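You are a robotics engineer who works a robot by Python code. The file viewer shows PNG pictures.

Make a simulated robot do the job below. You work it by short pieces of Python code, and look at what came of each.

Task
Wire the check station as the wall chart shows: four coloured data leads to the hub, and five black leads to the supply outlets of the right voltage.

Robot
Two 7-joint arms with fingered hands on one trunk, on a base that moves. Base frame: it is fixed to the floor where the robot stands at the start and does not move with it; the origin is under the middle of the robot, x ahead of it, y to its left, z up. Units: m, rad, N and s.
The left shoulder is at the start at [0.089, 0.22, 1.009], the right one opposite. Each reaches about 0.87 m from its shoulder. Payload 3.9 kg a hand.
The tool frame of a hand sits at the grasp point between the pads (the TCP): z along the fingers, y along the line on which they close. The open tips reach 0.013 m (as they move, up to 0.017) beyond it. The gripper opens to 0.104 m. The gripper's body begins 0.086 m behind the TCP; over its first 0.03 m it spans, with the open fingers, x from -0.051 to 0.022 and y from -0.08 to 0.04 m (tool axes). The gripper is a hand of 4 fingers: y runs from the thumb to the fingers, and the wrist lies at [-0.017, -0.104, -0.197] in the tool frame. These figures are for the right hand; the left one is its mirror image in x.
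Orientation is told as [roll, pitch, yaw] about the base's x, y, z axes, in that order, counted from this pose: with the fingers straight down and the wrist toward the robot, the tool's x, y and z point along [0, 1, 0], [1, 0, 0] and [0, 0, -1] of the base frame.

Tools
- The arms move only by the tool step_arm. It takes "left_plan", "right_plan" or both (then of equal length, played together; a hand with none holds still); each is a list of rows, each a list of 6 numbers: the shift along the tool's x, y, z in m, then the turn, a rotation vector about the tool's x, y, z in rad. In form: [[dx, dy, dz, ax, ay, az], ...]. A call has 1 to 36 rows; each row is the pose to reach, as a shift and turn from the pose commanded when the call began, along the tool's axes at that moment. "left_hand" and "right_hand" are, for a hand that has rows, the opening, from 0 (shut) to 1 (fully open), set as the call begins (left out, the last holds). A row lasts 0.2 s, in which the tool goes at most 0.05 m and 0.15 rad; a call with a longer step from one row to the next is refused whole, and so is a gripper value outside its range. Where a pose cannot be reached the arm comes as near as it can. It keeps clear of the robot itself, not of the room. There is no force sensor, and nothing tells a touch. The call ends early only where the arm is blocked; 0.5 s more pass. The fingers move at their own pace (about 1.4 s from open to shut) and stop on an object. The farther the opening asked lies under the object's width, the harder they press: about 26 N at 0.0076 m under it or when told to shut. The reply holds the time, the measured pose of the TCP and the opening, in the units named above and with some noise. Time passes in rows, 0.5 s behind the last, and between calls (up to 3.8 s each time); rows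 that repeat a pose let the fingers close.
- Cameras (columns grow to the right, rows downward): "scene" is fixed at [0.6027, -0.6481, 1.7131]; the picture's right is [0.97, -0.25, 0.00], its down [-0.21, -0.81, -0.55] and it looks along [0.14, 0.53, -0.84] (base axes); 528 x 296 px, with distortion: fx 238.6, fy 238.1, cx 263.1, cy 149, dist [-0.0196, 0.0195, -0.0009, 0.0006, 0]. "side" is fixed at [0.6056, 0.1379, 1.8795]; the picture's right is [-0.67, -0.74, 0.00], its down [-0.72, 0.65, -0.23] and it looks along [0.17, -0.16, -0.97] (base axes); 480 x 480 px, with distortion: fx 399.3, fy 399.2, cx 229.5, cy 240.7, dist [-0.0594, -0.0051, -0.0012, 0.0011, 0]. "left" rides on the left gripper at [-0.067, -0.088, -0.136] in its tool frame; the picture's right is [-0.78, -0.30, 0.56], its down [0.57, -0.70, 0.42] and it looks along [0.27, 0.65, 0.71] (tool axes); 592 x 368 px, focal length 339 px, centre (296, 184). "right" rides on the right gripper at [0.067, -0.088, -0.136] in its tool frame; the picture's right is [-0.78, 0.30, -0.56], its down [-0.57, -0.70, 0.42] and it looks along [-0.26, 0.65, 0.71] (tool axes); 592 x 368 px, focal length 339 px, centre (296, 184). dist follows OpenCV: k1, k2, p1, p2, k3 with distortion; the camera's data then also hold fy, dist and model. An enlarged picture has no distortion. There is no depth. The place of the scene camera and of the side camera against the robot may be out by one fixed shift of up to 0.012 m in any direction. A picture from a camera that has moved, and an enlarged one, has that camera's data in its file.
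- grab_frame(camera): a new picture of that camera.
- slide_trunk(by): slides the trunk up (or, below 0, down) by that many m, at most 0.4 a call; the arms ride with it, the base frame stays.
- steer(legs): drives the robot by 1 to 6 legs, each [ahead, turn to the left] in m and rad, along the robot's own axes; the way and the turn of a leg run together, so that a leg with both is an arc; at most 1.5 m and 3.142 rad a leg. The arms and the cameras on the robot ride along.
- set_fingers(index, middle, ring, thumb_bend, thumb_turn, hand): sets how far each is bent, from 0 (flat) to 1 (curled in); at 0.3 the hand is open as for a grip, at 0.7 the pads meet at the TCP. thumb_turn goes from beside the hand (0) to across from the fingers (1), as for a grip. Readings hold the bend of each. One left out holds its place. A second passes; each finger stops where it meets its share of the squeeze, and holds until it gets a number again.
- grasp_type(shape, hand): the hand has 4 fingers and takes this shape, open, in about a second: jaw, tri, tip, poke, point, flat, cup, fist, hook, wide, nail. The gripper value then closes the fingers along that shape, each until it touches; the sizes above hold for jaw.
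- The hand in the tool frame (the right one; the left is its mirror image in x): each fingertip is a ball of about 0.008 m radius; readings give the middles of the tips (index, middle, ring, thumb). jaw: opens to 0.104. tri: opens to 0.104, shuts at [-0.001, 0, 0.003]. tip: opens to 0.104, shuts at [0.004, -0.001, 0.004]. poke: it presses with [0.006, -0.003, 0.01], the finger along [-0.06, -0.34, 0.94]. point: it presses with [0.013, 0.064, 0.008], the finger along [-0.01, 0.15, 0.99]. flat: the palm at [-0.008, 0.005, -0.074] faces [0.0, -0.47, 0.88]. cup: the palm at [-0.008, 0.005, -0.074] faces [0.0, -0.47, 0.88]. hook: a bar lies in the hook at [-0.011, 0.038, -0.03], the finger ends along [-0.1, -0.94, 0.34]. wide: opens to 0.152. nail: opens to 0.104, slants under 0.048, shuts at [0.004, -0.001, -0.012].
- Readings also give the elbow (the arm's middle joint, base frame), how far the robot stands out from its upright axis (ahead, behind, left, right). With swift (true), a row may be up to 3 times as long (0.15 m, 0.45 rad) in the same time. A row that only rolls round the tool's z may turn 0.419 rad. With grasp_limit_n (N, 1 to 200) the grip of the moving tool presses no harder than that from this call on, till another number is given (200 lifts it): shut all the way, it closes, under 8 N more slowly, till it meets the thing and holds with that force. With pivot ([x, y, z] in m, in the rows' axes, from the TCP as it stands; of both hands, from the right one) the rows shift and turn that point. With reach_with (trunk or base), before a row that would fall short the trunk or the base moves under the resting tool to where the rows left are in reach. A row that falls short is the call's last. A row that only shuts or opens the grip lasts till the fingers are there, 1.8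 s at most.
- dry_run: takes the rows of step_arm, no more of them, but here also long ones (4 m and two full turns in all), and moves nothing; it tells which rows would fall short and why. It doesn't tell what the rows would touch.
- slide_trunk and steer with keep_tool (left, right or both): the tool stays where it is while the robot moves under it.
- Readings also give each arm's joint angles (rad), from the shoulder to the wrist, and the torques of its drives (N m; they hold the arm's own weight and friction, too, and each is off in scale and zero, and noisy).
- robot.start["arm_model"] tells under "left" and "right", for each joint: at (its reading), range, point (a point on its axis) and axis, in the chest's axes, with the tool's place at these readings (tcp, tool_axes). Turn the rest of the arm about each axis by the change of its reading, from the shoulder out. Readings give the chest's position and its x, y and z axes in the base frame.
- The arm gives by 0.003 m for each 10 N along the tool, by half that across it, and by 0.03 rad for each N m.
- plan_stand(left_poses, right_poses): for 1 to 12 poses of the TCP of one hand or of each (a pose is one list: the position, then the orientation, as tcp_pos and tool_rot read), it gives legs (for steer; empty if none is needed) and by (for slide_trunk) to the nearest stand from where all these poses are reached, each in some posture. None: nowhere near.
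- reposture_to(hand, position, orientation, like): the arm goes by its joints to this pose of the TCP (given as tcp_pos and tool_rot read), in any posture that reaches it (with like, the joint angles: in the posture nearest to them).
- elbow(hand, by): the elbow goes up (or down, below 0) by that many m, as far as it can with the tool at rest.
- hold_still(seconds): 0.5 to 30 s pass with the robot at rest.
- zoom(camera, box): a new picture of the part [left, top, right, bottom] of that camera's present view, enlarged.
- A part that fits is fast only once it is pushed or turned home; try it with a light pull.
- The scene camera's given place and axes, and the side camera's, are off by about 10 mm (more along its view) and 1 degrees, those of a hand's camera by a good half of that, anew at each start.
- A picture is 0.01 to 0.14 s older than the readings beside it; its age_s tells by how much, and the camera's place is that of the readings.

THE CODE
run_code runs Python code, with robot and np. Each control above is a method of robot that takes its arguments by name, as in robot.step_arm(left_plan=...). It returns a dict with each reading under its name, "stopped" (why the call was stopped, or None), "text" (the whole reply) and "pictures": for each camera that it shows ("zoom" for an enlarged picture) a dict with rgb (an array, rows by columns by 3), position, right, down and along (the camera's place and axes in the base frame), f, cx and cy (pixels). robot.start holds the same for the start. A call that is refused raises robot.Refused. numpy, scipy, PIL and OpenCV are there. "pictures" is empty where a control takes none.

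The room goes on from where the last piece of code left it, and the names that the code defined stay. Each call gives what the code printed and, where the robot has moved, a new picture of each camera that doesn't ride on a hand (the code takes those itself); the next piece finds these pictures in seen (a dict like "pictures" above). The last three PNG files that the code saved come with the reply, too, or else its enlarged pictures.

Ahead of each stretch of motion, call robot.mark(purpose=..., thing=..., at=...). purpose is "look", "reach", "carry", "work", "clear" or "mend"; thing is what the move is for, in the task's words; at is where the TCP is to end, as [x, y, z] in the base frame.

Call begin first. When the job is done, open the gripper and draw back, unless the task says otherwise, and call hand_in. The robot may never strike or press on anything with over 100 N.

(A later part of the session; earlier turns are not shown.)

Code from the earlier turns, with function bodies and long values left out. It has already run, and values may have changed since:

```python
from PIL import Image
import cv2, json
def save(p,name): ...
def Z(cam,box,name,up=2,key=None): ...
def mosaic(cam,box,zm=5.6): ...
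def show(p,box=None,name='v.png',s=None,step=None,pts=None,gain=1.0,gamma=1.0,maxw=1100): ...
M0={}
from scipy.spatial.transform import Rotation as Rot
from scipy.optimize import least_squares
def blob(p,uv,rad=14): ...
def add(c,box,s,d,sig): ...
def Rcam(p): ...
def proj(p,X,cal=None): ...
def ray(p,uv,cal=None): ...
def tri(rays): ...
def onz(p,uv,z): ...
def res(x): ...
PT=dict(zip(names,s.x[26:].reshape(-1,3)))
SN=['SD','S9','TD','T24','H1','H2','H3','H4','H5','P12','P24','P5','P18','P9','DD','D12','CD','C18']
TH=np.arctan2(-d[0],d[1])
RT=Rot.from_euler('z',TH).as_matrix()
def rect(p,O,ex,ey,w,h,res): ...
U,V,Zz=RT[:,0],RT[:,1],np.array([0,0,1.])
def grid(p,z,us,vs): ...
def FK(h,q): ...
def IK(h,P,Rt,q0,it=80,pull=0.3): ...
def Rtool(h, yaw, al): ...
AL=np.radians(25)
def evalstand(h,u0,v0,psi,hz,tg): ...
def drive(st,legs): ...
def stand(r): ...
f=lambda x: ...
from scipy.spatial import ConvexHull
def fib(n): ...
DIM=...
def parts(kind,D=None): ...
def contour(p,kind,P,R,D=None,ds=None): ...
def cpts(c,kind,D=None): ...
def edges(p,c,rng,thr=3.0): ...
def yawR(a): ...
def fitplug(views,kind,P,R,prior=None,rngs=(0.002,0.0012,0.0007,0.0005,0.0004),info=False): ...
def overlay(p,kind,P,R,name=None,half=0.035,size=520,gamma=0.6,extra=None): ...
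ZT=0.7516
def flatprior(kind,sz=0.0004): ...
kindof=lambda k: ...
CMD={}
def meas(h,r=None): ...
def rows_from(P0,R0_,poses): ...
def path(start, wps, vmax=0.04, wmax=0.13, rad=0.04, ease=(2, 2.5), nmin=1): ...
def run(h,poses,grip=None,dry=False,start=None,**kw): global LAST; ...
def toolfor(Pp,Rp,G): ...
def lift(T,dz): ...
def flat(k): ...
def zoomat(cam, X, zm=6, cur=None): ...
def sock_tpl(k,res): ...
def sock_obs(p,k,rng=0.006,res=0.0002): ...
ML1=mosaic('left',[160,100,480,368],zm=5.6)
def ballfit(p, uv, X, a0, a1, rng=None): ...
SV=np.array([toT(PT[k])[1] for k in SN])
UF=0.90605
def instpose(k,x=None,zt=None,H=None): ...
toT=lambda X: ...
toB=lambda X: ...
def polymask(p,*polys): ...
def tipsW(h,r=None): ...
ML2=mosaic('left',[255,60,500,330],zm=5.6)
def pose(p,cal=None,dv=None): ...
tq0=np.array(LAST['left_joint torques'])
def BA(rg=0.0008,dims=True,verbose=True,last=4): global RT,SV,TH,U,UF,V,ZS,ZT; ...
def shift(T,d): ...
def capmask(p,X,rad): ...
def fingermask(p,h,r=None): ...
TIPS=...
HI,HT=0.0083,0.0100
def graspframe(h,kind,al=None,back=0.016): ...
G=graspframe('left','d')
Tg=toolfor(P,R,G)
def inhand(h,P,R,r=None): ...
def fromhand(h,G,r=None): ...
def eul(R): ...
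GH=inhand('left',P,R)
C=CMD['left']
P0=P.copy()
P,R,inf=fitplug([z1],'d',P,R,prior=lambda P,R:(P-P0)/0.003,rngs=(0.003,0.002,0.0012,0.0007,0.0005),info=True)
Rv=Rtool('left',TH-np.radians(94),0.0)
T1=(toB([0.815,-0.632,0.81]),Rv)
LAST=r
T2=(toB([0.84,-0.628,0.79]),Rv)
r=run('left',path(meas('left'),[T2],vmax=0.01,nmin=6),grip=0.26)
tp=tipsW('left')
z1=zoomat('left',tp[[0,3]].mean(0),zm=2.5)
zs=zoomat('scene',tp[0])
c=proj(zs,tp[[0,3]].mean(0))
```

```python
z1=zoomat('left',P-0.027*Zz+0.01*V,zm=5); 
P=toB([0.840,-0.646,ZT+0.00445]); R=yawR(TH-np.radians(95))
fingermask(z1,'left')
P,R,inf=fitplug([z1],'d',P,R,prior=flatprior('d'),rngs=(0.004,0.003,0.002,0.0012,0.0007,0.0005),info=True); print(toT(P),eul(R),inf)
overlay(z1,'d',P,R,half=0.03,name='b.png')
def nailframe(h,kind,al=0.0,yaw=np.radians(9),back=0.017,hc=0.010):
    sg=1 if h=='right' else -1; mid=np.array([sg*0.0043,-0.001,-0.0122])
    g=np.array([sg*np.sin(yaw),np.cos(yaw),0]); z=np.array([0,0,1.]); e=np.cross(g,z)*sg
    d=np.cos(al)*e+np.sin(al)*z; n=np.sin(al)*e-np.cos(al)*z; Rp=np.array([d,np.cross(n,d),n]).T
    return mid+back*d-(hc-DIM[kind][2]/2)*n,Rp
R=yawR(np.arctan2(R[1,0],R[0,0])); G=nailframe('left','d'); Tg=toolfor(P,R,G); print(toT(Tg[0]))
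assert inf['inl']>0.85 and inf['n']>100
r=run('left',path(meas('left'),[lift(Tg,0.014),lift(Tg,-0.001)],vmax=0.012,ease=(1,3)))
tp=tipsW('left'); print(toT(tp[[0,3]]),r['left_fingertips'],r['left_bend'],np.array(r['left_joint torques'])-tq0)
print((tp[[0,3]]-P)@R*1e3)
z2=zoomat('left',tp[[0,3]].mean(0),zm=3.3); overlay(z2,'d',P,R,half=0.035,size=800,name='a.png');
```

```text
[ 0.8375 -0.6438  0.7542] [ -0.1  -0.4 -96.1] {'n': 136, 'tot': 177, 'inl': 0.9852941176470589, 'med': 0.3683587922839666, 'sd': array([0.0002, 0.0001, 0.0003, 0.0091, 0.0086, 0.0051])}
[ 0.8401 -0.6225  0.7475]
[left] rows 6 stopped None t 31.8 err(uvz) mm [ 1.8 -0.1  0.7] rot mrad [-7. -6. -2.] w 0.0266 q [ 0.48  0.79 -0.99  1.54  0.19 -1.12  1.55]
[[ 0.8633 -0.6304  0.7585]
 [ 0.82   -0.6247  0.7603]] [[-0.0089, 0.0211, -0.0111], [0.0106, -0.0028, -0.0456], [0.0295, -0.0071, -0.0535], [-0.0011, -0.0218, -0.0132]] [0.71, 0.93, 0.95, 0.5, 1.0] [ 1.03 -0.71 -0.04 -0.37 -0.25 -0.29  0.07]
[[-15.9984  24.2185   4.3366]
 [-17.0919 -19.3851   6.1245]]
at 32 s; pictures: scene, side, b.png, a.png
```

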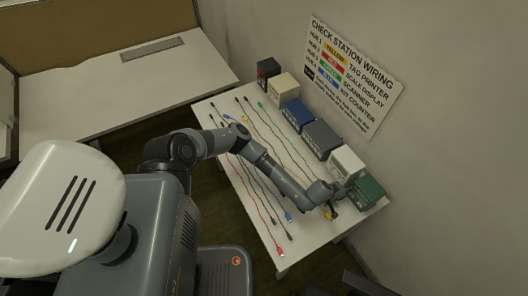

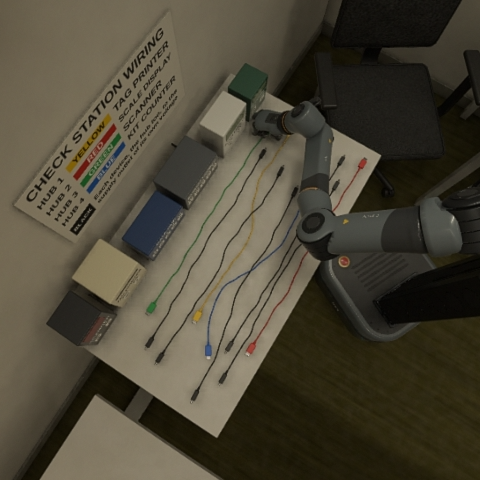

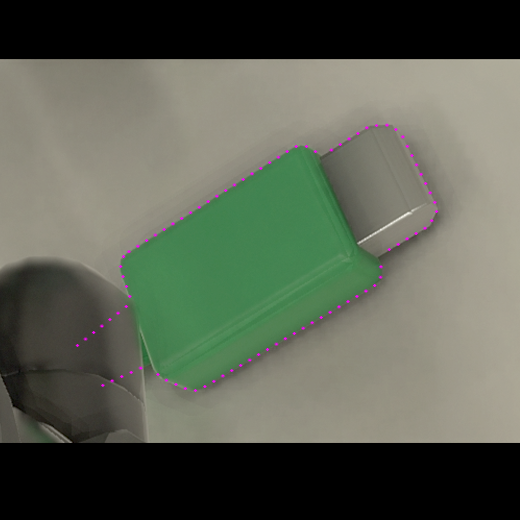

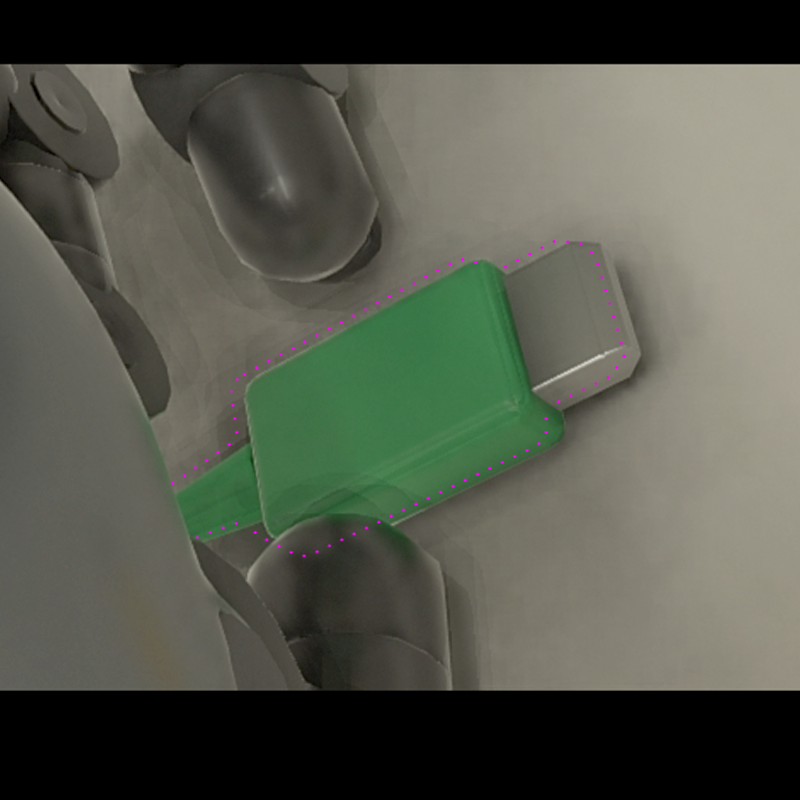

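```python
def force(h,r=None,r0=None):
    # force on the tool from the change of the joint torques (table frame)
    r=r or LAST; q=r[h+'_joint angles']; p,R,ax,pt=FK(h,q); J=np.cross(ax,p-pt); dt=np.array(r[h+'_joint torques'])-np.array(r0[h+'_joint torques'])
    w=np.array([1,1,1,1,2.5,2.5,2.5]); F=np.linalg.lstsq(J*w[:,None],dt*w,rcond=None)[0]; return np.round(toT(np.array(r['chest axes']).T@F),1)
rf=LAST; C=CMD['left']
r=run('left',[shift(C,[-0.001,-0.0005,-0.002]),shift(C,[-0.0015,-0.001,-0.0035])],start=C)
tp=tipsW('left'); print(toT(tp[[0,3]]),r['left_fingertips'],r['left_bend'],force('left',r,rf))
z2=zoomat('left',tp[[0,3]].mean(0),zm=3.3); overlay(z2,'d',P,R,half=0.035,size=800,name='a.png');
```

```text
[left] rows 2 stopped None t 32.5 err(uvz) mm [0.8 0.6 2.9] rot mrad [-9. -6. -2.] w 0.0270 q [ 0.48  0.79 -0.99  1.53  0.18 -1.11  1.55]
[[ 0.8601 -0.6302  0.7579]
 [ 0.8176 -0.6249  0.759 ]] [[-0.0084, 0.0204, -0.0118], [0.0106, -0.0028, -0.0456], [0.0295, -0.0071, -0.0535], [-0.0011, -0.0218, -0.0132]] [0.71, 0.93, 0.95, 0.5, 1.0] [ 1.1 -0.8 -2.8]
at 33 s; pictures: scene, side, a.png
```

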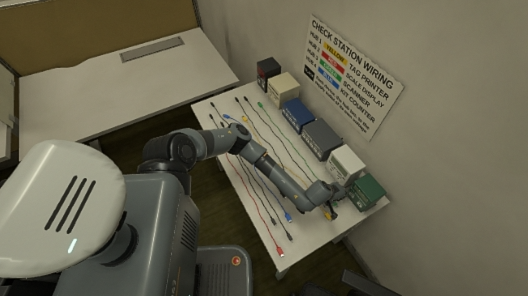

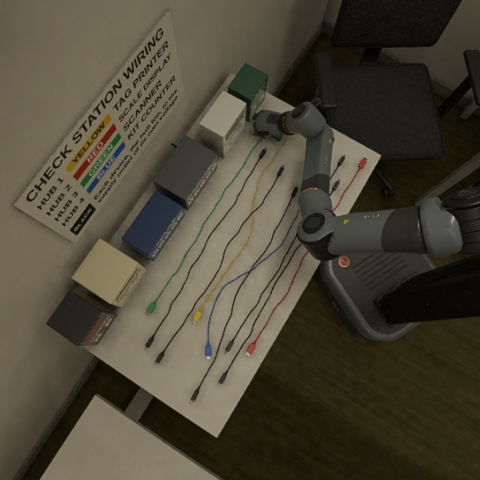

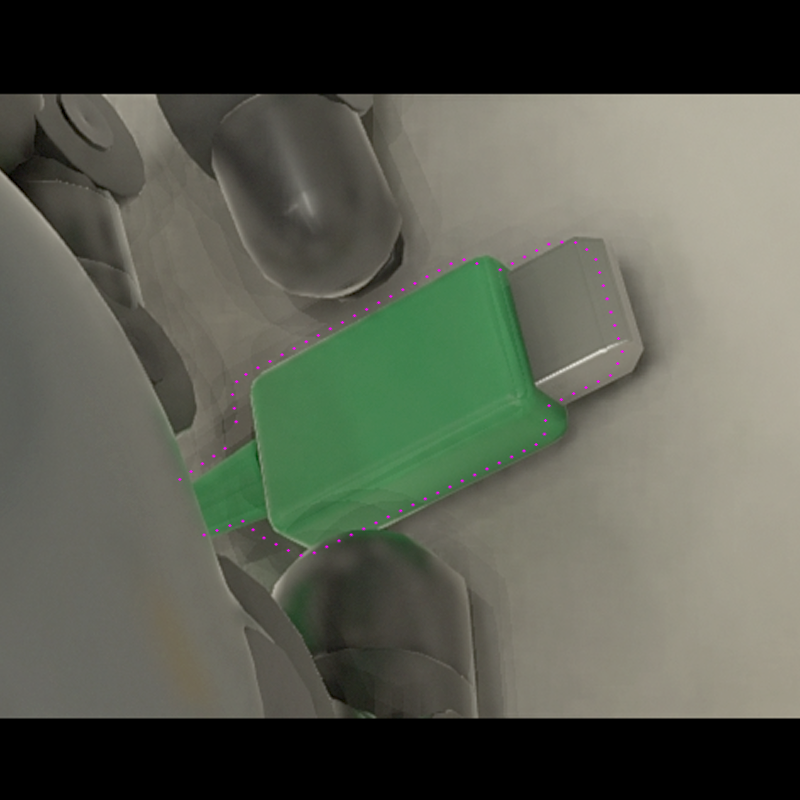

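```python
C=CMD['left']; r=run('left',[C],start=C,grip=0,grasp_limit_n=5)
tp=tipsW('left'); print(toT(tp[[0,3]]),r['left_fingertips'],r['left_bend'],force('left',r,rf))
z2=zoomat('left',tp[[0,3]].mean(0),zm=3.6); a=overlay(z2,'d',P,R,half=0.03,size=540)
robot.mark(purpose='carry',thing='green data lead',at=[float(v) for v in toolfor(PT['H3'],RT,G)[0]])
r=run('left',[lift(C,z) for z in(0.004,0.011,0.019,0.027,0.034)],start=C)
tp=tipsW('left'); print(toT(tp[[0,3]]),r['left_fingertips'],r['left_bend'],force('left',r,rf))
z3=zoomat('left',tp[[0,3]].mean(0),zm=3.6); b=overlay(z3,'d',*fromhand('left',G),half=0.03,size=540)
Image.fromarray(np.hstack([a,b])).save('a.png')
zs=zoomat('scene',tp[0]); c=proj(zs,tp[[0,3]].mean(0))
show(zs,box=[c[0]-100,c[1]-80,c[0]+100,c[1]+70],name='b.png',gamma=0.55,s=4)
```

```text
[left] rows 1 stopped None t 33.2 err(uvz) mm [0.8 0.5 2.9] rot mrad [-9. -6. -2.] w 0.0171 q [ 0.48  0.79 -0.99  1.53  0.18 -1.11  1.55]
[[ 0.8524 -0.6305  0.7587]
 [ 0.8217 -0.625   0.7588]] [[-0.0083, 0.0127, -0.0126], [0.0106, -0.0028, -0.0456], [0.0295, -0.0071, -0.0535], [-0.0013, -0.0177, -0.013]] [0.73, 0.93, 0.95, 0.5, 1.0] [-0.5  0.3 -1.5]
[left] rows 5 stopped None t 34.6 err(uvz) mm [1.1 1.6 2.5] rot mrad [-7. -6. -2.] w 0.0120 q [ 0.49  0.85 -0.97  1.64  0.23 -1.18  1.54]
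[[ 0.8516 -0.6295  0.7925]
 [ 0.8219 -0.624   0.7924]] [[-0.0083, 0.0116, -0.0129], [0.0108, -0.0023, -0.0547], [0.0303, -0.006, -0.0622], [-0.0013, -0.0177, -0.013]] [0.74, 0.99, 1.0, 0.5, 1.0] [0.6 0.3 0.6]
at 35 s; pictures: scene, side, a.png, b.png
```

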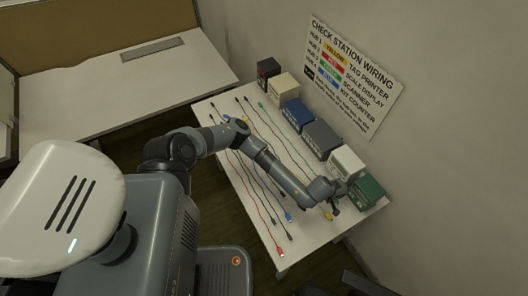

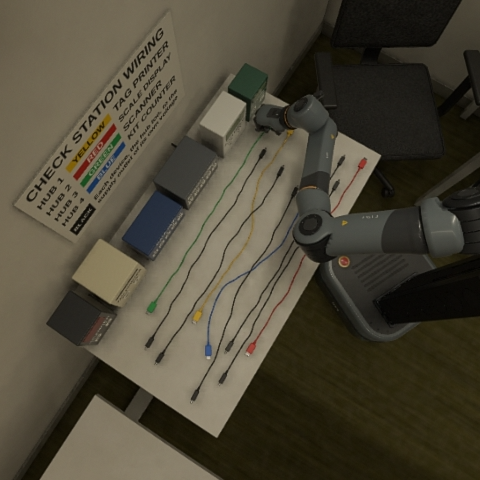

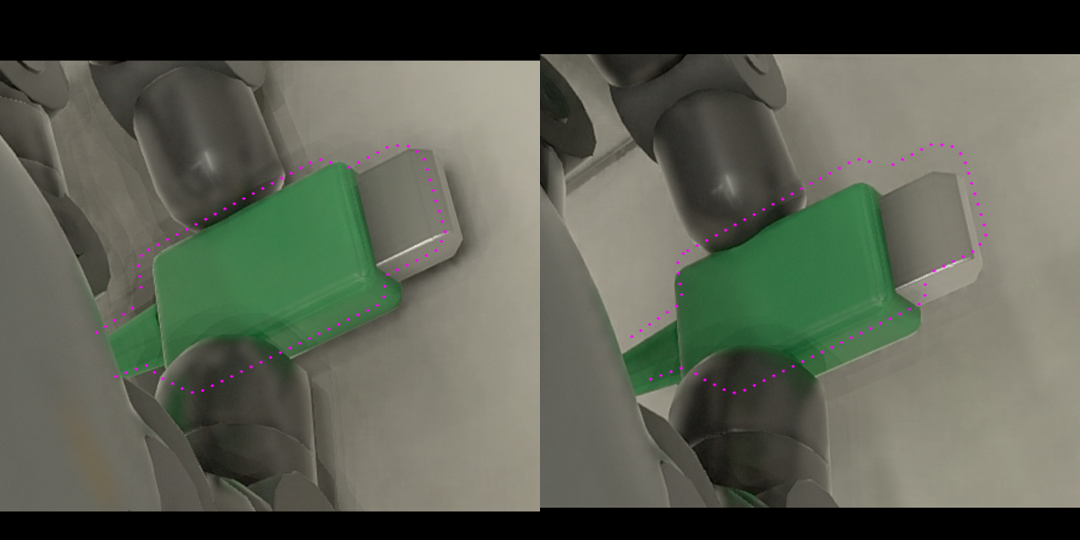

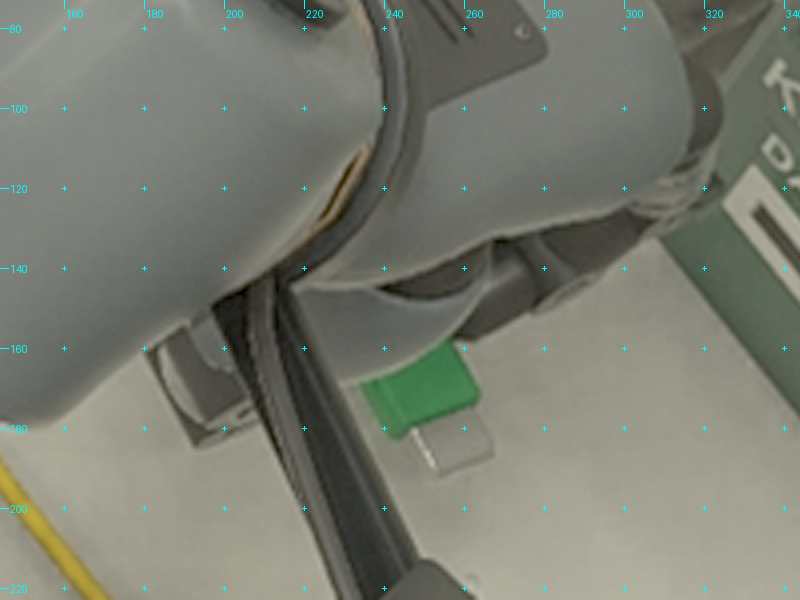

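```python
def contour(p,kind,P,R,D=None,ds=None):
    ps=parts(kind,D); uv=[proj(p,P+q@R.T) for q in ps]; hs=[ConvexHull(u) for u in uv]
    o=pose(p)[0]; sc=p['f']/np.linalg.norm(P-o); ds=ds or max(2,0.0005*sc); oc=(o-P)@R; L=DIM[kind][0]
    front={(1,0):oc[0]>0.004,(0,1):oc[0]<-0.002,(2,0):oc[0]<-L-0.004,(0,2):oc[0]>-L+0.002}
    out=[]
    for k,(u,h) in enumerate(zip(uv,hs)):
        v=h.vertices; a=u[v]; b=np.roll(a,-1,0); ln=np.linalg.norm(b-a,axis=1); cs=np.r_[0,np.cumsum(ln)]
        s=np.arange(ds/2,cs[-1],ds); i=np.searchsorted(cs,s)-1; t=(s-cs[i])/ln[i]
        pt=a[i]+(b[i]-a[i])*t[:,None]; e=(b[i]-a[i])/ln[i][:,None]; n=np.c_[e[:,1],-e[:,0]]
        ok=np.ones(len(s),bool); v2=np.roll(v,-1)
        for j,h2 in enumerate(hs):
            if j==k: continue
            dd=(pt@h2.equations[:,:2].T+h2.equations[:,2]).max(1)
            if front.get((k,j),False) and (1 in(k,j)) and sc>4000: ok&=np.abs(dd)>0.0004*sc
            else: ok&=dd>0.0005*sc
        if k==2:
            x=ps[2][v[i],0]*(1-t)+ps[2][v2[i],0]*t; ok&=x>ps[2][:,0].min()+0.0006
        for m in np.nonzero(ok)[0]: out.append((k,v[i[m]],v2[i[m]],t[m],pt[m,0],pt[m,1],n[m,0],n[m,1]))
    if kind=='d' and sc>6000 and abs(oc[1])>0.3*abs(oc[2]) and oc[2]>0:
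        i0=3 if oc[1]>0 else 1; a,b=uv[1][i0],uv[1][i0+4]; e=(b-a)/np.linalg.norm(b-a)
        for t in np.linspace(0.2,0.9,10): out.append((1,i0,i0+4,t,*(a+(b-a)*t),e[1],-e[0]))
    return np.array(out),sc
def fingermask(p,h,r=None):
    r=r or LAST; P,R=meas(h,r); t=np.array(r[h+'_fingertips']); X=[];rad=[]; m=1 if h=='right' else -1
    off=np.array([-m*0.0018,0,-0.001])
    for i,b,r0,r1 in((0,np.array([m*0.001,0.02,-0.018]),0.0088,0.012),(3,np.array([0,-0.022,-0.014]),0.0100,0.014)):
        for s in np.linspace(0,1.6,17): X.append(P+R@(t[i]+off+s*b)); rad.append(r0+(r1-r0)*min(s,1.3))
    for s in np.linspace(0,1,12): X.append(P+R@(np.array([0,-0.05,-0.045])*(1-s)+s*np.array([0,-0.04,-0.09]))); rad.append(0.014+0.005*np.sin(np.pi*s))
    p['mask']=capmask(p,X,rad)
def masked(p):
    a=dict(p); a['rgb']=(p['rgb']*np.where(p['mask'],0.6,1)[...,None]).astype(np.uint8); return a
z3=zoomat('left',tp[[0,3]].mean(0)-0.005*V,zm=4.5); fingermask(z3,'left')
P,R=fromhand('left',G); P=P+toB([-0.001,0,-0.002]); P0=P.copy()
P,R,inf=fitplug([z3],'d',P,R,prior=lambda P,R:(P-P0)/0.004,rngs=(0.003,0.002,0.0012,0.0007,0.0005,0.0004),info=True); print(toT(P),eul(R),inf)
print((tp[[0,3]]-P)@R*1e3)
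overlay(masked(z3),'d',P,R,half=0.03,size=1000,name='a.png');
```

```text
[ 0.833  -0.6422  0.7879] [ -3.   -1.  -98.9] {'n': 155, 'tot': 230, 'inl': 0.8580645161290322, 'med': 0.5216413535189096, 'sd': array([0.0003, 0.0002, 0.0005, 0.0111, 0.0065, 0.0051])}
[[-15.3041  16.0808   5.7591]
 [-16.232  -13.9839   4.0998]]
at 35 s; pictures: a.png
```

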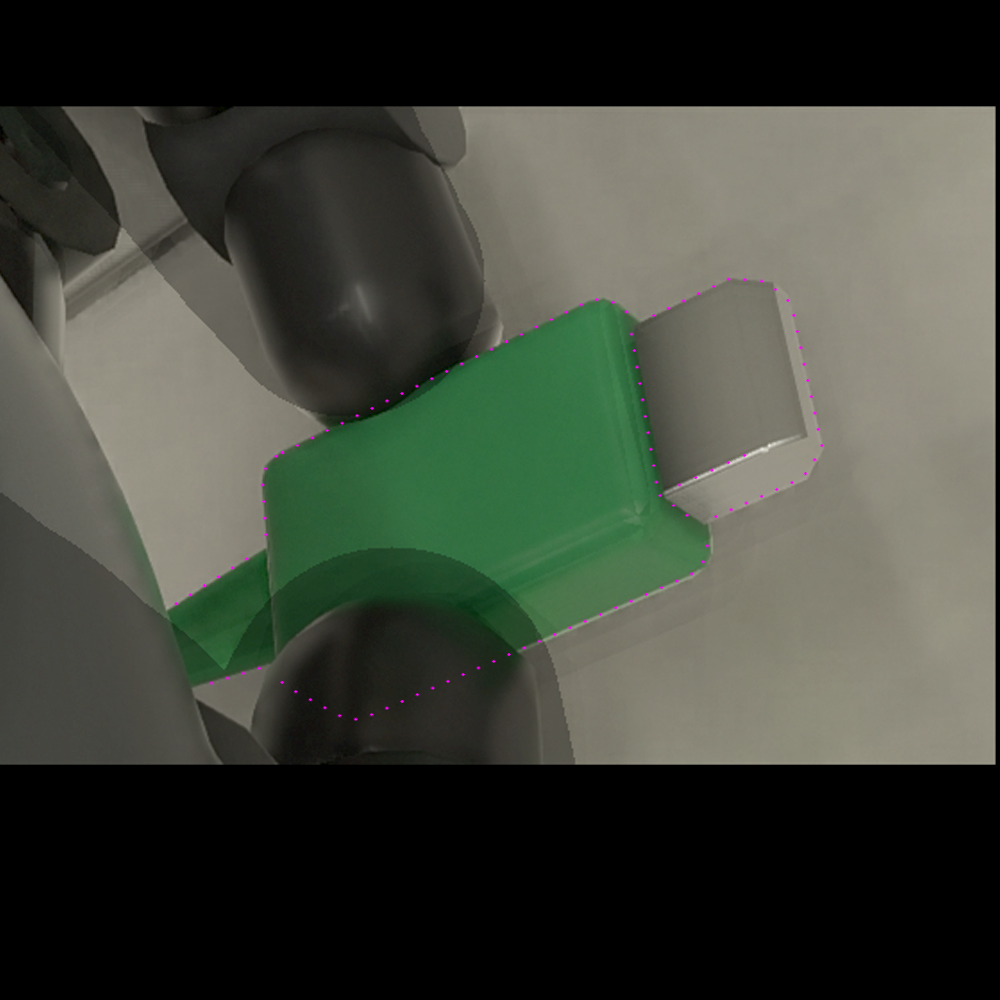

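```python
GH=inhand('left',P,R)
def plugpose(u,v,z,yaw=0.0): return toB([u,v,z]),yawR(TH+np.radians(yaw))
def sockpose(k,d,dv=0,dz=0): return PT[k]+toB([-d,dv,dz]),RT.copy()
vk=toT(PT['H3'])[1]
wps=[plugpose(0.815,-0.60,0.83,-80),plugpose(0.77,-0.42,0.85,-25),plugpose(0.775,vk-0.02,0.82,0),plugpose(0.79,vk,0.79,0),sockpose('H3',0.09)]
ps=path(meas('left'),[toolfor(*w,GH) for w in wps],vmax=0.03,wmax=0.11); print(len(ps)); print(run('left',ps,dry=True)['text'][:200])
r=run('left',ps); print(r['left_fingertips'])
pl=robot.grab_frame(camera='left')['pictures']['left']; pl['cam']='left'; show(pl,name='a.png',gamma=0.7,s=1.8,pts={k:proj(pl,PT[k]) for k in SN[2:14]})
```

```text
24
every row is in reach
left fingertips at the last pose, as now bent (base frame): [[0.813, 0.052, 0.796], [0.804, 0.028, 0.838], [0.788, 0.017, 0.845], [0.82, 0.024, 0.795]]
[left] rows 24 stopped None t 39.7 err(uvz) mm [-0.2 -2.2  1.6] rot mrad [6. 7. 4.] w 0.0120 q [ 0.    1.15 -0.4   1.48  0.65 -1.69  2.39]
[[-0.0083, 0.0116, -0.0129], [0.0108, -0.0023, -0.0547], [0.0303, -0.006, -0.0622], [-0.0013, -0.0177, -0.013]]
at 40 s; pictures: scene, side, a.png
```

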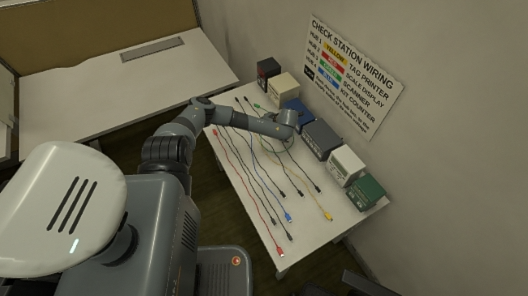

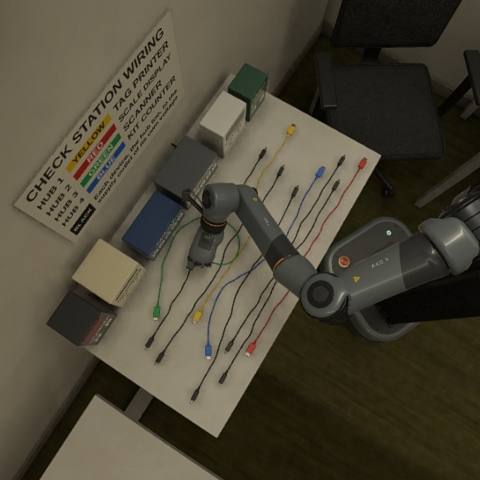

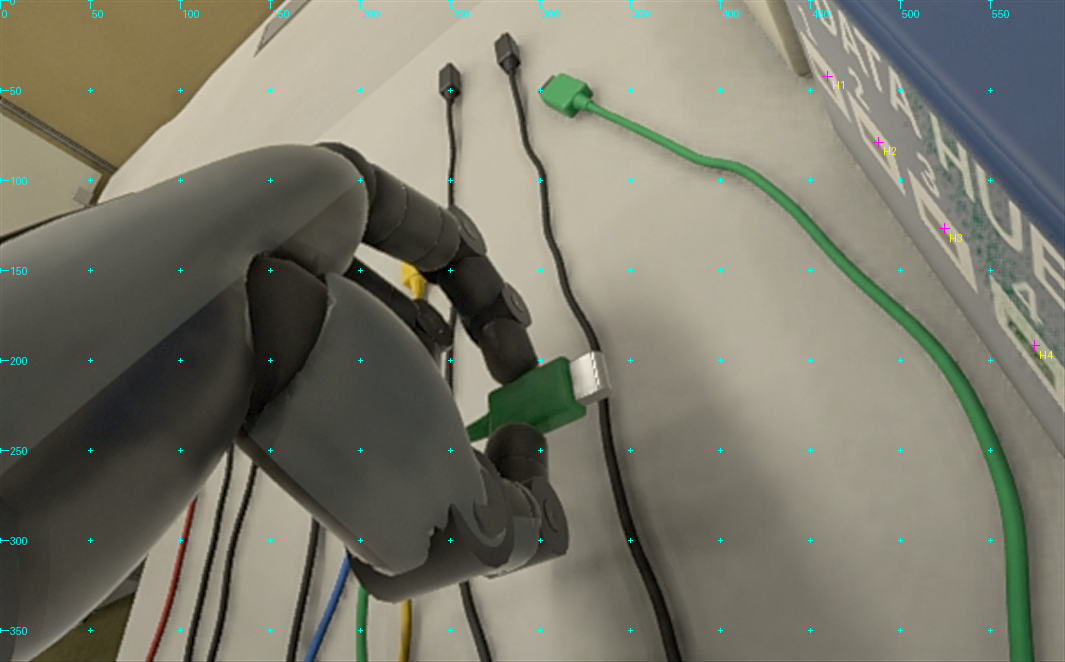

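```python
tp=tipsW('left'); RD4=LAST
ML4=mosaic('left',[240,0,592,290],zm=4.0)
P,R=fromhand('left',GH)
show(ML4,name='a.png',gamma=0.7,pts={k:proj(ML4,PT[k]) for k in SN[2:14]})
zs=zoomat('scene',P+0.03*U); show(zs,name='b.png',gamma=0.55,s=2,pts={'p':proj(zs,P),'H3':proj(zs,PT['H3'])})
zd=zoomat('side',P+0.03*U); show(zd,name='c.png',gamma=0.55,s=2,pts={'p':proj(zd,P),'H3':proj(zd,PT['H3'])})
```

```text
at 40 s; pictures: a.png, b.png, c.png
```

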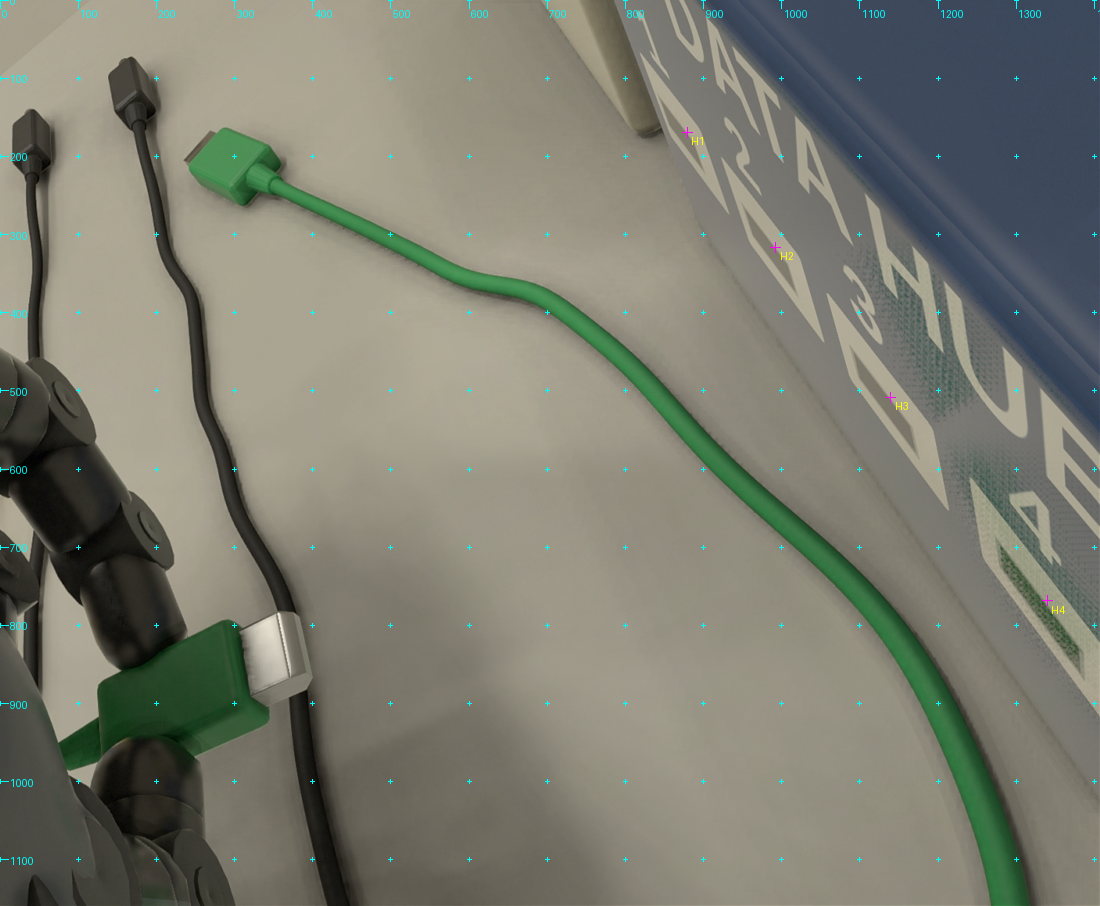

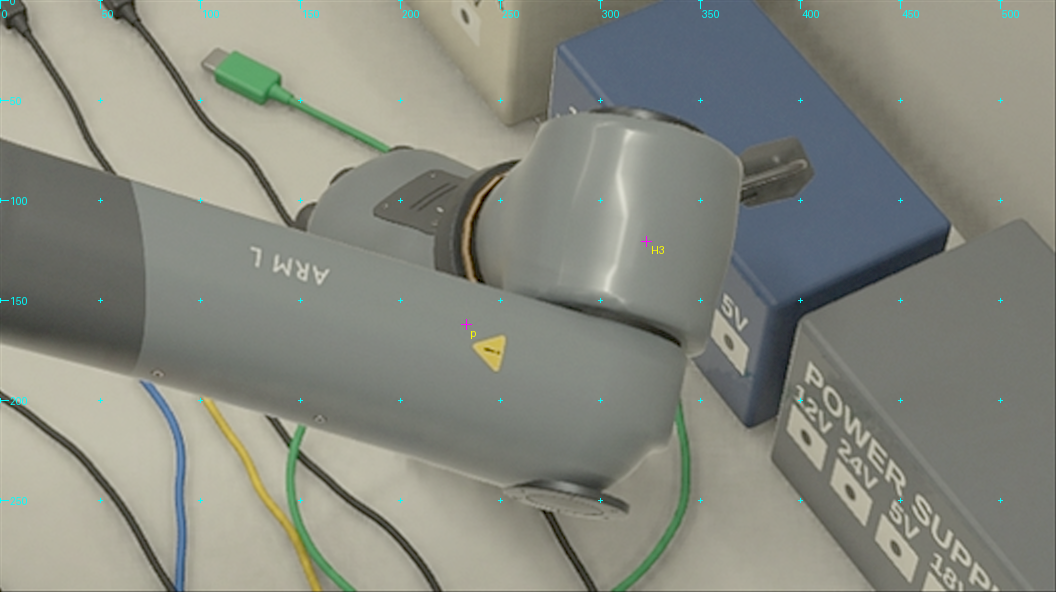

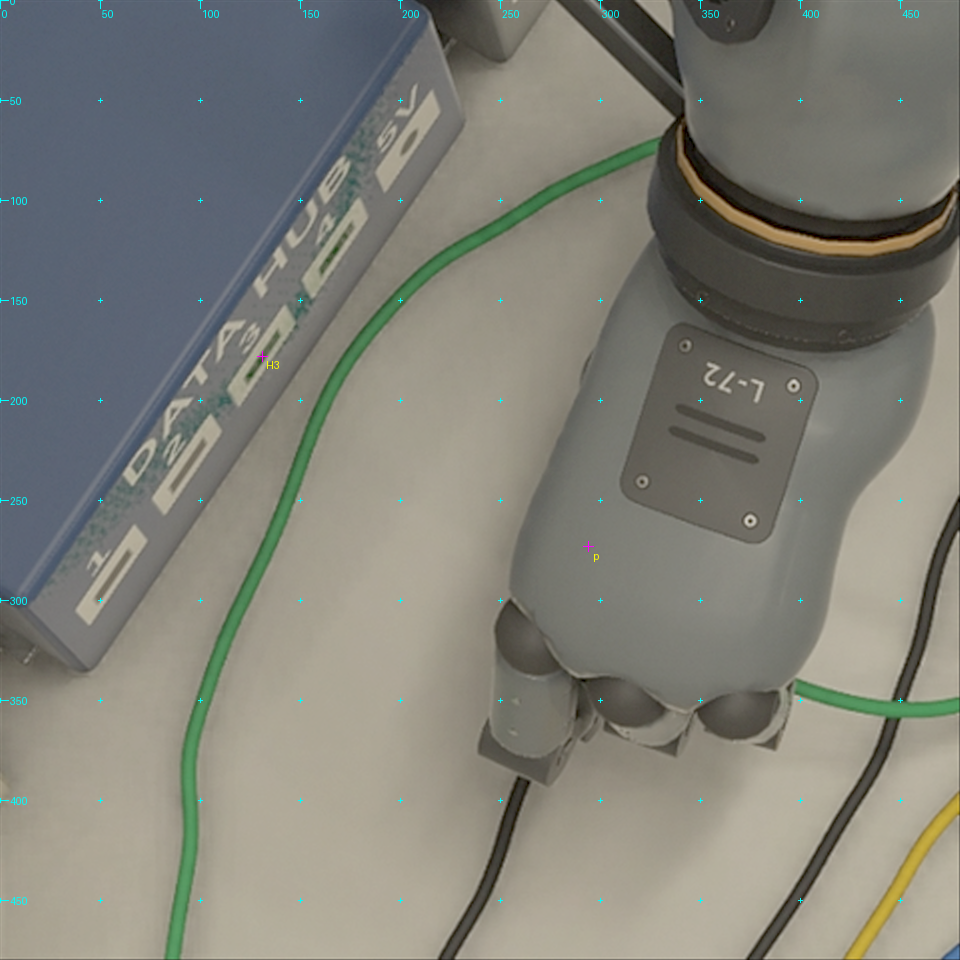

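```python
# top corners picked earlier: (scene px, side px)
s1=899/1242; s2=898/2028
cor={'S':[((189/2.2727+400,123/2.2727+100),(240/1.2195+180,722/1.2195+880)),((393/2.2727+400,46/2.2727+100),(89/s2,600/s2))],
'T':[((378/2.2727+400,394/2.2727+100),(495/1.2195+180,381/1.2195+880)),((470/2.2727+400,112/2.2727+100),(34/1.2195+180,488/1.2195+880))],
'H':[((643/2.2727+400,795/2.2727+100),(372/s2,385/s2)),((594/2.2727+400,440/2.2727+100),(386/1.2195+180,218/1.2195+880))],
'P':[((287/1.852+660,330/1.852+420),(306/1.333+800,573/1.333+150)),((485/1.852+660,230/1.852+420),(74/1.333+800,437/1.333+150))],
'D':[((563/1.852+660,570/1.852+420),(528/1.333+800,193/1.333+150)),((512/1.852+660,253/1.852+420),(177/1.333+800,346/1.333+150))],
'C':[((778/1.852+660,857/1.852+420),(584/s2,56/s2)),((750/1.852+660,553/1.852+420),(389/1.333+800,70/1.333+150))]}
for k,v in cor.items(): print(k,[toT(tri([ray(M0['scene'],a),ray(M0['side'],b)])) for a,b in v])
im=rect(ML2,PT['CD']+0.016*V+0.014*Zz,-V,-Zz,0.08,0.028,0.0000625); show(dict(rgb=im),name='a.png',gamma=0.7,s=0.85)
print(proj(ML2,PT['CD']))
```

```text
S [array([0.9063, 0.0804, 0.8987]), array([1.0019, 0.0798, 0.9   ])]
T [array([ 0.9082, -0.068 ,  0.872 ]), array([1.0283, 0.0548, 0.8743])]
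H [array([ 0.9052, -0.2658,  0.8376]), array([ 0.9934, -0.1001,  0.8336])]
P [array([ 0.9079, -0.4422,  0.8433]), array([ 1.0129, -0.4427,  0.8437])]
D [array([ 0.9071, -0.5972,  0.8888]), array([ 0.9839, -0.4755,  0.8886])]
C [array([ 0.907 , -0.7197,  0.8763]), array([ 0.9839, -0.6227,  0.8734])]
[348.5129 255.3371]
at 40 s; pictures: a.png
```

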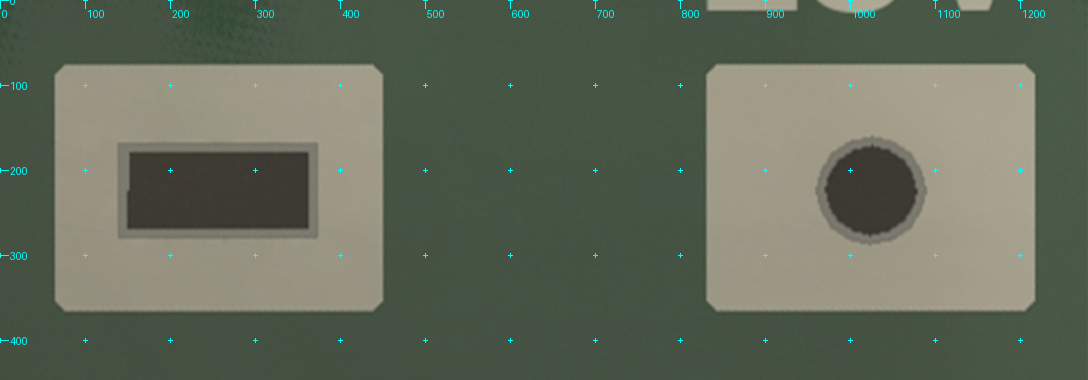

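```python
ISD=lambda k:k in('SD','TD','H1','H2','H3','H4','DD','CD')
svd_=dict(zip(SN,SV))
# v centre, half width, depth, top z, edge radius, face offset
BOX={'S':[(svd_['SD']+svd_['S9'])/2,0.050,0.098,0.900,0.003,0],'T':[(svd_['TD']+svd_['T24'])/2,0.0625,0.124,0.874,0.003,0],'H':[svd_['H3'],0.0825,0.089,0.836,0.003,0],
'P':[svd_['P5'],0.0825,0.109,0.844,0.003,0],'D':[(svd_['DD']+svd_['D12'])/2,0.062,0.080,0.890,0.003,0],'C':[(svd_['CD']+svd_['C18'])/2,0.049,0.080,0.876,0.003,0]}
BOX={k:np.array(v) for k,v in BOX.items()}
def boxlim(b): return np.array([UF+b[5],b[0]-b[1],ZT]),np.array([UF+b[2],b[0]+b[1],b[3]])
def box_samples(o,b,ds=0.002):
    # silhouette samples of a rounded box seen from o (table frame): edge id, t, normal
    lo,hi=boxlim(b); r=b[4]; out=[]
    for ax in range(3):
        j,k=[i for i in range(3) if i!=ax]
        for sj in(-1,1):
            for sk in(-1,1):
                if ax!=2 and sk<0: continue
                c=np.array([(hi[j]-r if sj>0 else lo[j]+r),(hi[k]-r if sk>0 else lo[k]+r)]); d=o[[j,k]]-c; D=np.linalg.norm(d)
                for s in(-1,1):
                    a=np.arctan2(d[1],d[0])+s*np.arccos(r/D); n=np.array([np.cos(a),np.sin(a)])
                    if n[0]*sj>=0 and n[1]*sk>=0:
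                        L=hi[ax]-lo[ax]; 
                        for t in np.arange(0.006,L-0.006,ds)/L: out.append((ax,j,k,sj,sk,t,n[0],n[1]))
    return np.array(out).reshape(-1,8)
def box_pts(S,b):
    lo,hi=boxlim(b); r=b[4]; X=np.zeros((len(S),3)); T=np.zeros((len(S),3)); a=np.arange(len(S)); ax,j,k=[S[:,i].astype(int) for i in range(3)]
    X[a,ax]=lo[ax]+S[:,5]*(hi[ax]-lo[ax]); X[a,j]=np.where(S[:,3]>0,hi[j]-r,lo[j]+r)+r*S[:,6]; X[a,k]=np.where(S[:,4]>0,hi[k]-r,lo[k]+r)+r*S[:,7]; T[a,ax]=1
    return X,T
def hidden(o,X,skip=None):
    h=np.zeros(len(X),bool)
    for k,b in BOX.items():
        if k==skip: continue
        lo,hi=boxlim(b); lo=lo-0.001; hi=hi+0.001; d=X-o; d[np.abs(d)<1e-9]=1e-9
        t0=(lo-o)/d; t1=(hi-o)/d; tn=np.minimum(t0,t1).max(1); tf=np.maximum(t0,t1).min(1); h|=(tn<tf)&(tf>0)&(tn<1)
    return h
def plate_pts(k,ds=0.0015):
    c=toT(PT[k]); X=[];T=[]
    for s in(-1,1):
        for t in np.arange(-0.0105,0.0106,ds): X.append(c+[0,t,0.0001+s*0.00903]); T.append([0,1,0])
        for t in np.arange(-0.0075,0.0076,ds/2): X.append(c+[0,s*0.01203,t]); T.append([0,0,1])
    return np.array(X),np.array(T,float)
def search(p,X,T,rg):
    o,R=pose(p); Xb=toB(X); dep=(Xb-o)@R[:,2]; fr=dep>0.02; H,W=p['rgb'].shape[:2]
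    uv=proj(p,Xb); tg=proj(p,Xb+1e-4*toB(T))-uv; tg/=np.linalg.norm(tg,axis=1)[:,None]+1e-12; n=np.c_[tg[:,1],-tg[:,0]]
    fr&=(uv[:,0]>5)&(uv[:,0]<W-5)&(uv[:,1]>5)&(uv[:,1]<H-5)
    e=uv.copy(); ok=np.zeros(len(X),bool); sc=p['f']/np.maximum(dep,0.02)
    if fr.sum()>0:
        c=np.zeros((fr.sum(),8)); c[:,4:6]=uv[fr]; c[:,6:8]=n[fr]; e[fr],ok[fr]=edges(p,c,max(1.5,rg*np.median(sc[fr])),thr=2.5)
    return e,n,ok,sc
def fitboxes(views,rg):
    for k in BOX:
        dat=[]
        for p in views:
            o=toT(pose(p)[0]); S=box_samples(o,BOX[k]); X,T=box_pts(S,BOX[k]); e,n,ok,sc=search(p,X,T,rg); ok&=~hidden(o,X,k)
            if ok.sum()>3: dat.append((p,S[ok],e[ok],n[ok],np.maximum(0.5,0.0001*sc[ok])))
        b0=BOX[k].copy()
        def f(b):
            r=np.concatenate([((proj(p,toB(box_pts(S,b)[0]))-e)*n).sum(1)/sg for p,S,e,n,sg in dat]); cs=1.5*max(1,rg/0.0007)
            return np.r_[0.3*np.sign(r)*cs*np.sqrt(np.log1p((r/cs)**2)),(b[0]-BC0[k])/0.0002,(b[4]-RAD0)/0.0002,b[5]/0.0003,(b[1:4]-b0[1:4])/0.005]
        s=least_squares(f,b0,x_scale=1e-3); BOX[k]=s.x
        if rg<0.0008: print(k,np.round(s.x*1e3,1),len(s.fun),np.round(np.median(np.abs(s.fun))/0.3,2))
BC0={k:b[0] for k,b in BOX.items()}; RAD0=0.003
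polymask(M0['left'],[(0,450),(330,640),(540,850),(400,1050),(0,1400)]); polymask(M0['right'],[(1620,900),(1850,680),(2130,540),(2407,500),(2407,1623),(1600,1623)])
polymask(ML1,[(0,0),(300,0),(600,160),(790,380),(870,580),(800,660),(800,820),(885,855),(940,920),(935,1040),(660,1150),(360,1180),(0,900)])
for rg in(0.003,0.002,0.0012,0.0007): fitboxes([M0['scene'],M0['side'],M0['left'],M0['right'],ML1],rg)
def scenepts(p,socks=SN,boxes=BOX):
    o=toT(pose(p)[0]); XS=[];TS=[];W=[]
    for k in boxes:
        X,T=box_pts(box_samples(o,BOX[k]),BOX[k]); v=~hidden(o,X,k); XS.append(X[v]); TS.append(T[v]); W.append(np.full(v.sum(),0.00025))
    for k in socks:
        d=toT(PT[k])-o
        if d[0]/np.linalg.norm(d)>0.1:
            X,T=plate_pts(k); XS.append(X); TS.append(T); W.append(np.full(len(X),0.0001))
    return np.vstack(XS),np.vstack(TS),np.concatenate(W)
def drawscene(p,name,box=None,extra=None,**kw):
    X,T,W=scenepts(p); o,R=pose(p); Xb=toB(X); Xb=Xb[(Xb-o)@R[:,2]>0.02]
    if extra is not None: Xb=np.vstack([Xb,extra])
    a=dict(p); im=p['rgb'].copy()
    if 'mask' in p: im=(im*np.where(p['mask'],0.7,1)[...,None]).astype(np.uint8)
    rad=max(1,im.shape[1]/900)
    for q in proj(p,Xb):
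        if np.abs(q).max()<1e4: cv2.circle(im,(int(q[0]*16),int(q[1]*16)),int(rad*16),(255,0,255),-1,cv2.LINE_AA,4)
    a['rgb']=im; show(a,box=box,name=name,gamma=0.7,**kw)
drawscene(M0['side'],'a.png',box=[0,0,1400,1750]); drawscene(M0['scene'],'b.png',box=[400,50,1200,980]); drawscene(ML4,'c.png')
```

```text
S [129.2  49.7 100.  899.6   3.1   0.5] 364 0.2
T [ -5.8  62.3 124.9 874.7   3.1   0.2] 610 0.32
H [-180.8   82.8   89.9  834.6    3.1    0.4] 508 0.23
P [-360.8   82.5  109.8  845.2    3.     0.3] 426 0.18
D [-535.9   62.3   79.9  889.7    3.1    0.4] 589 0.26
C [-670.9   49.8   80.2  874.6    3.1    0.5] 433 0.25
at 40 s; pictures: a.png, b.png, c.png
```

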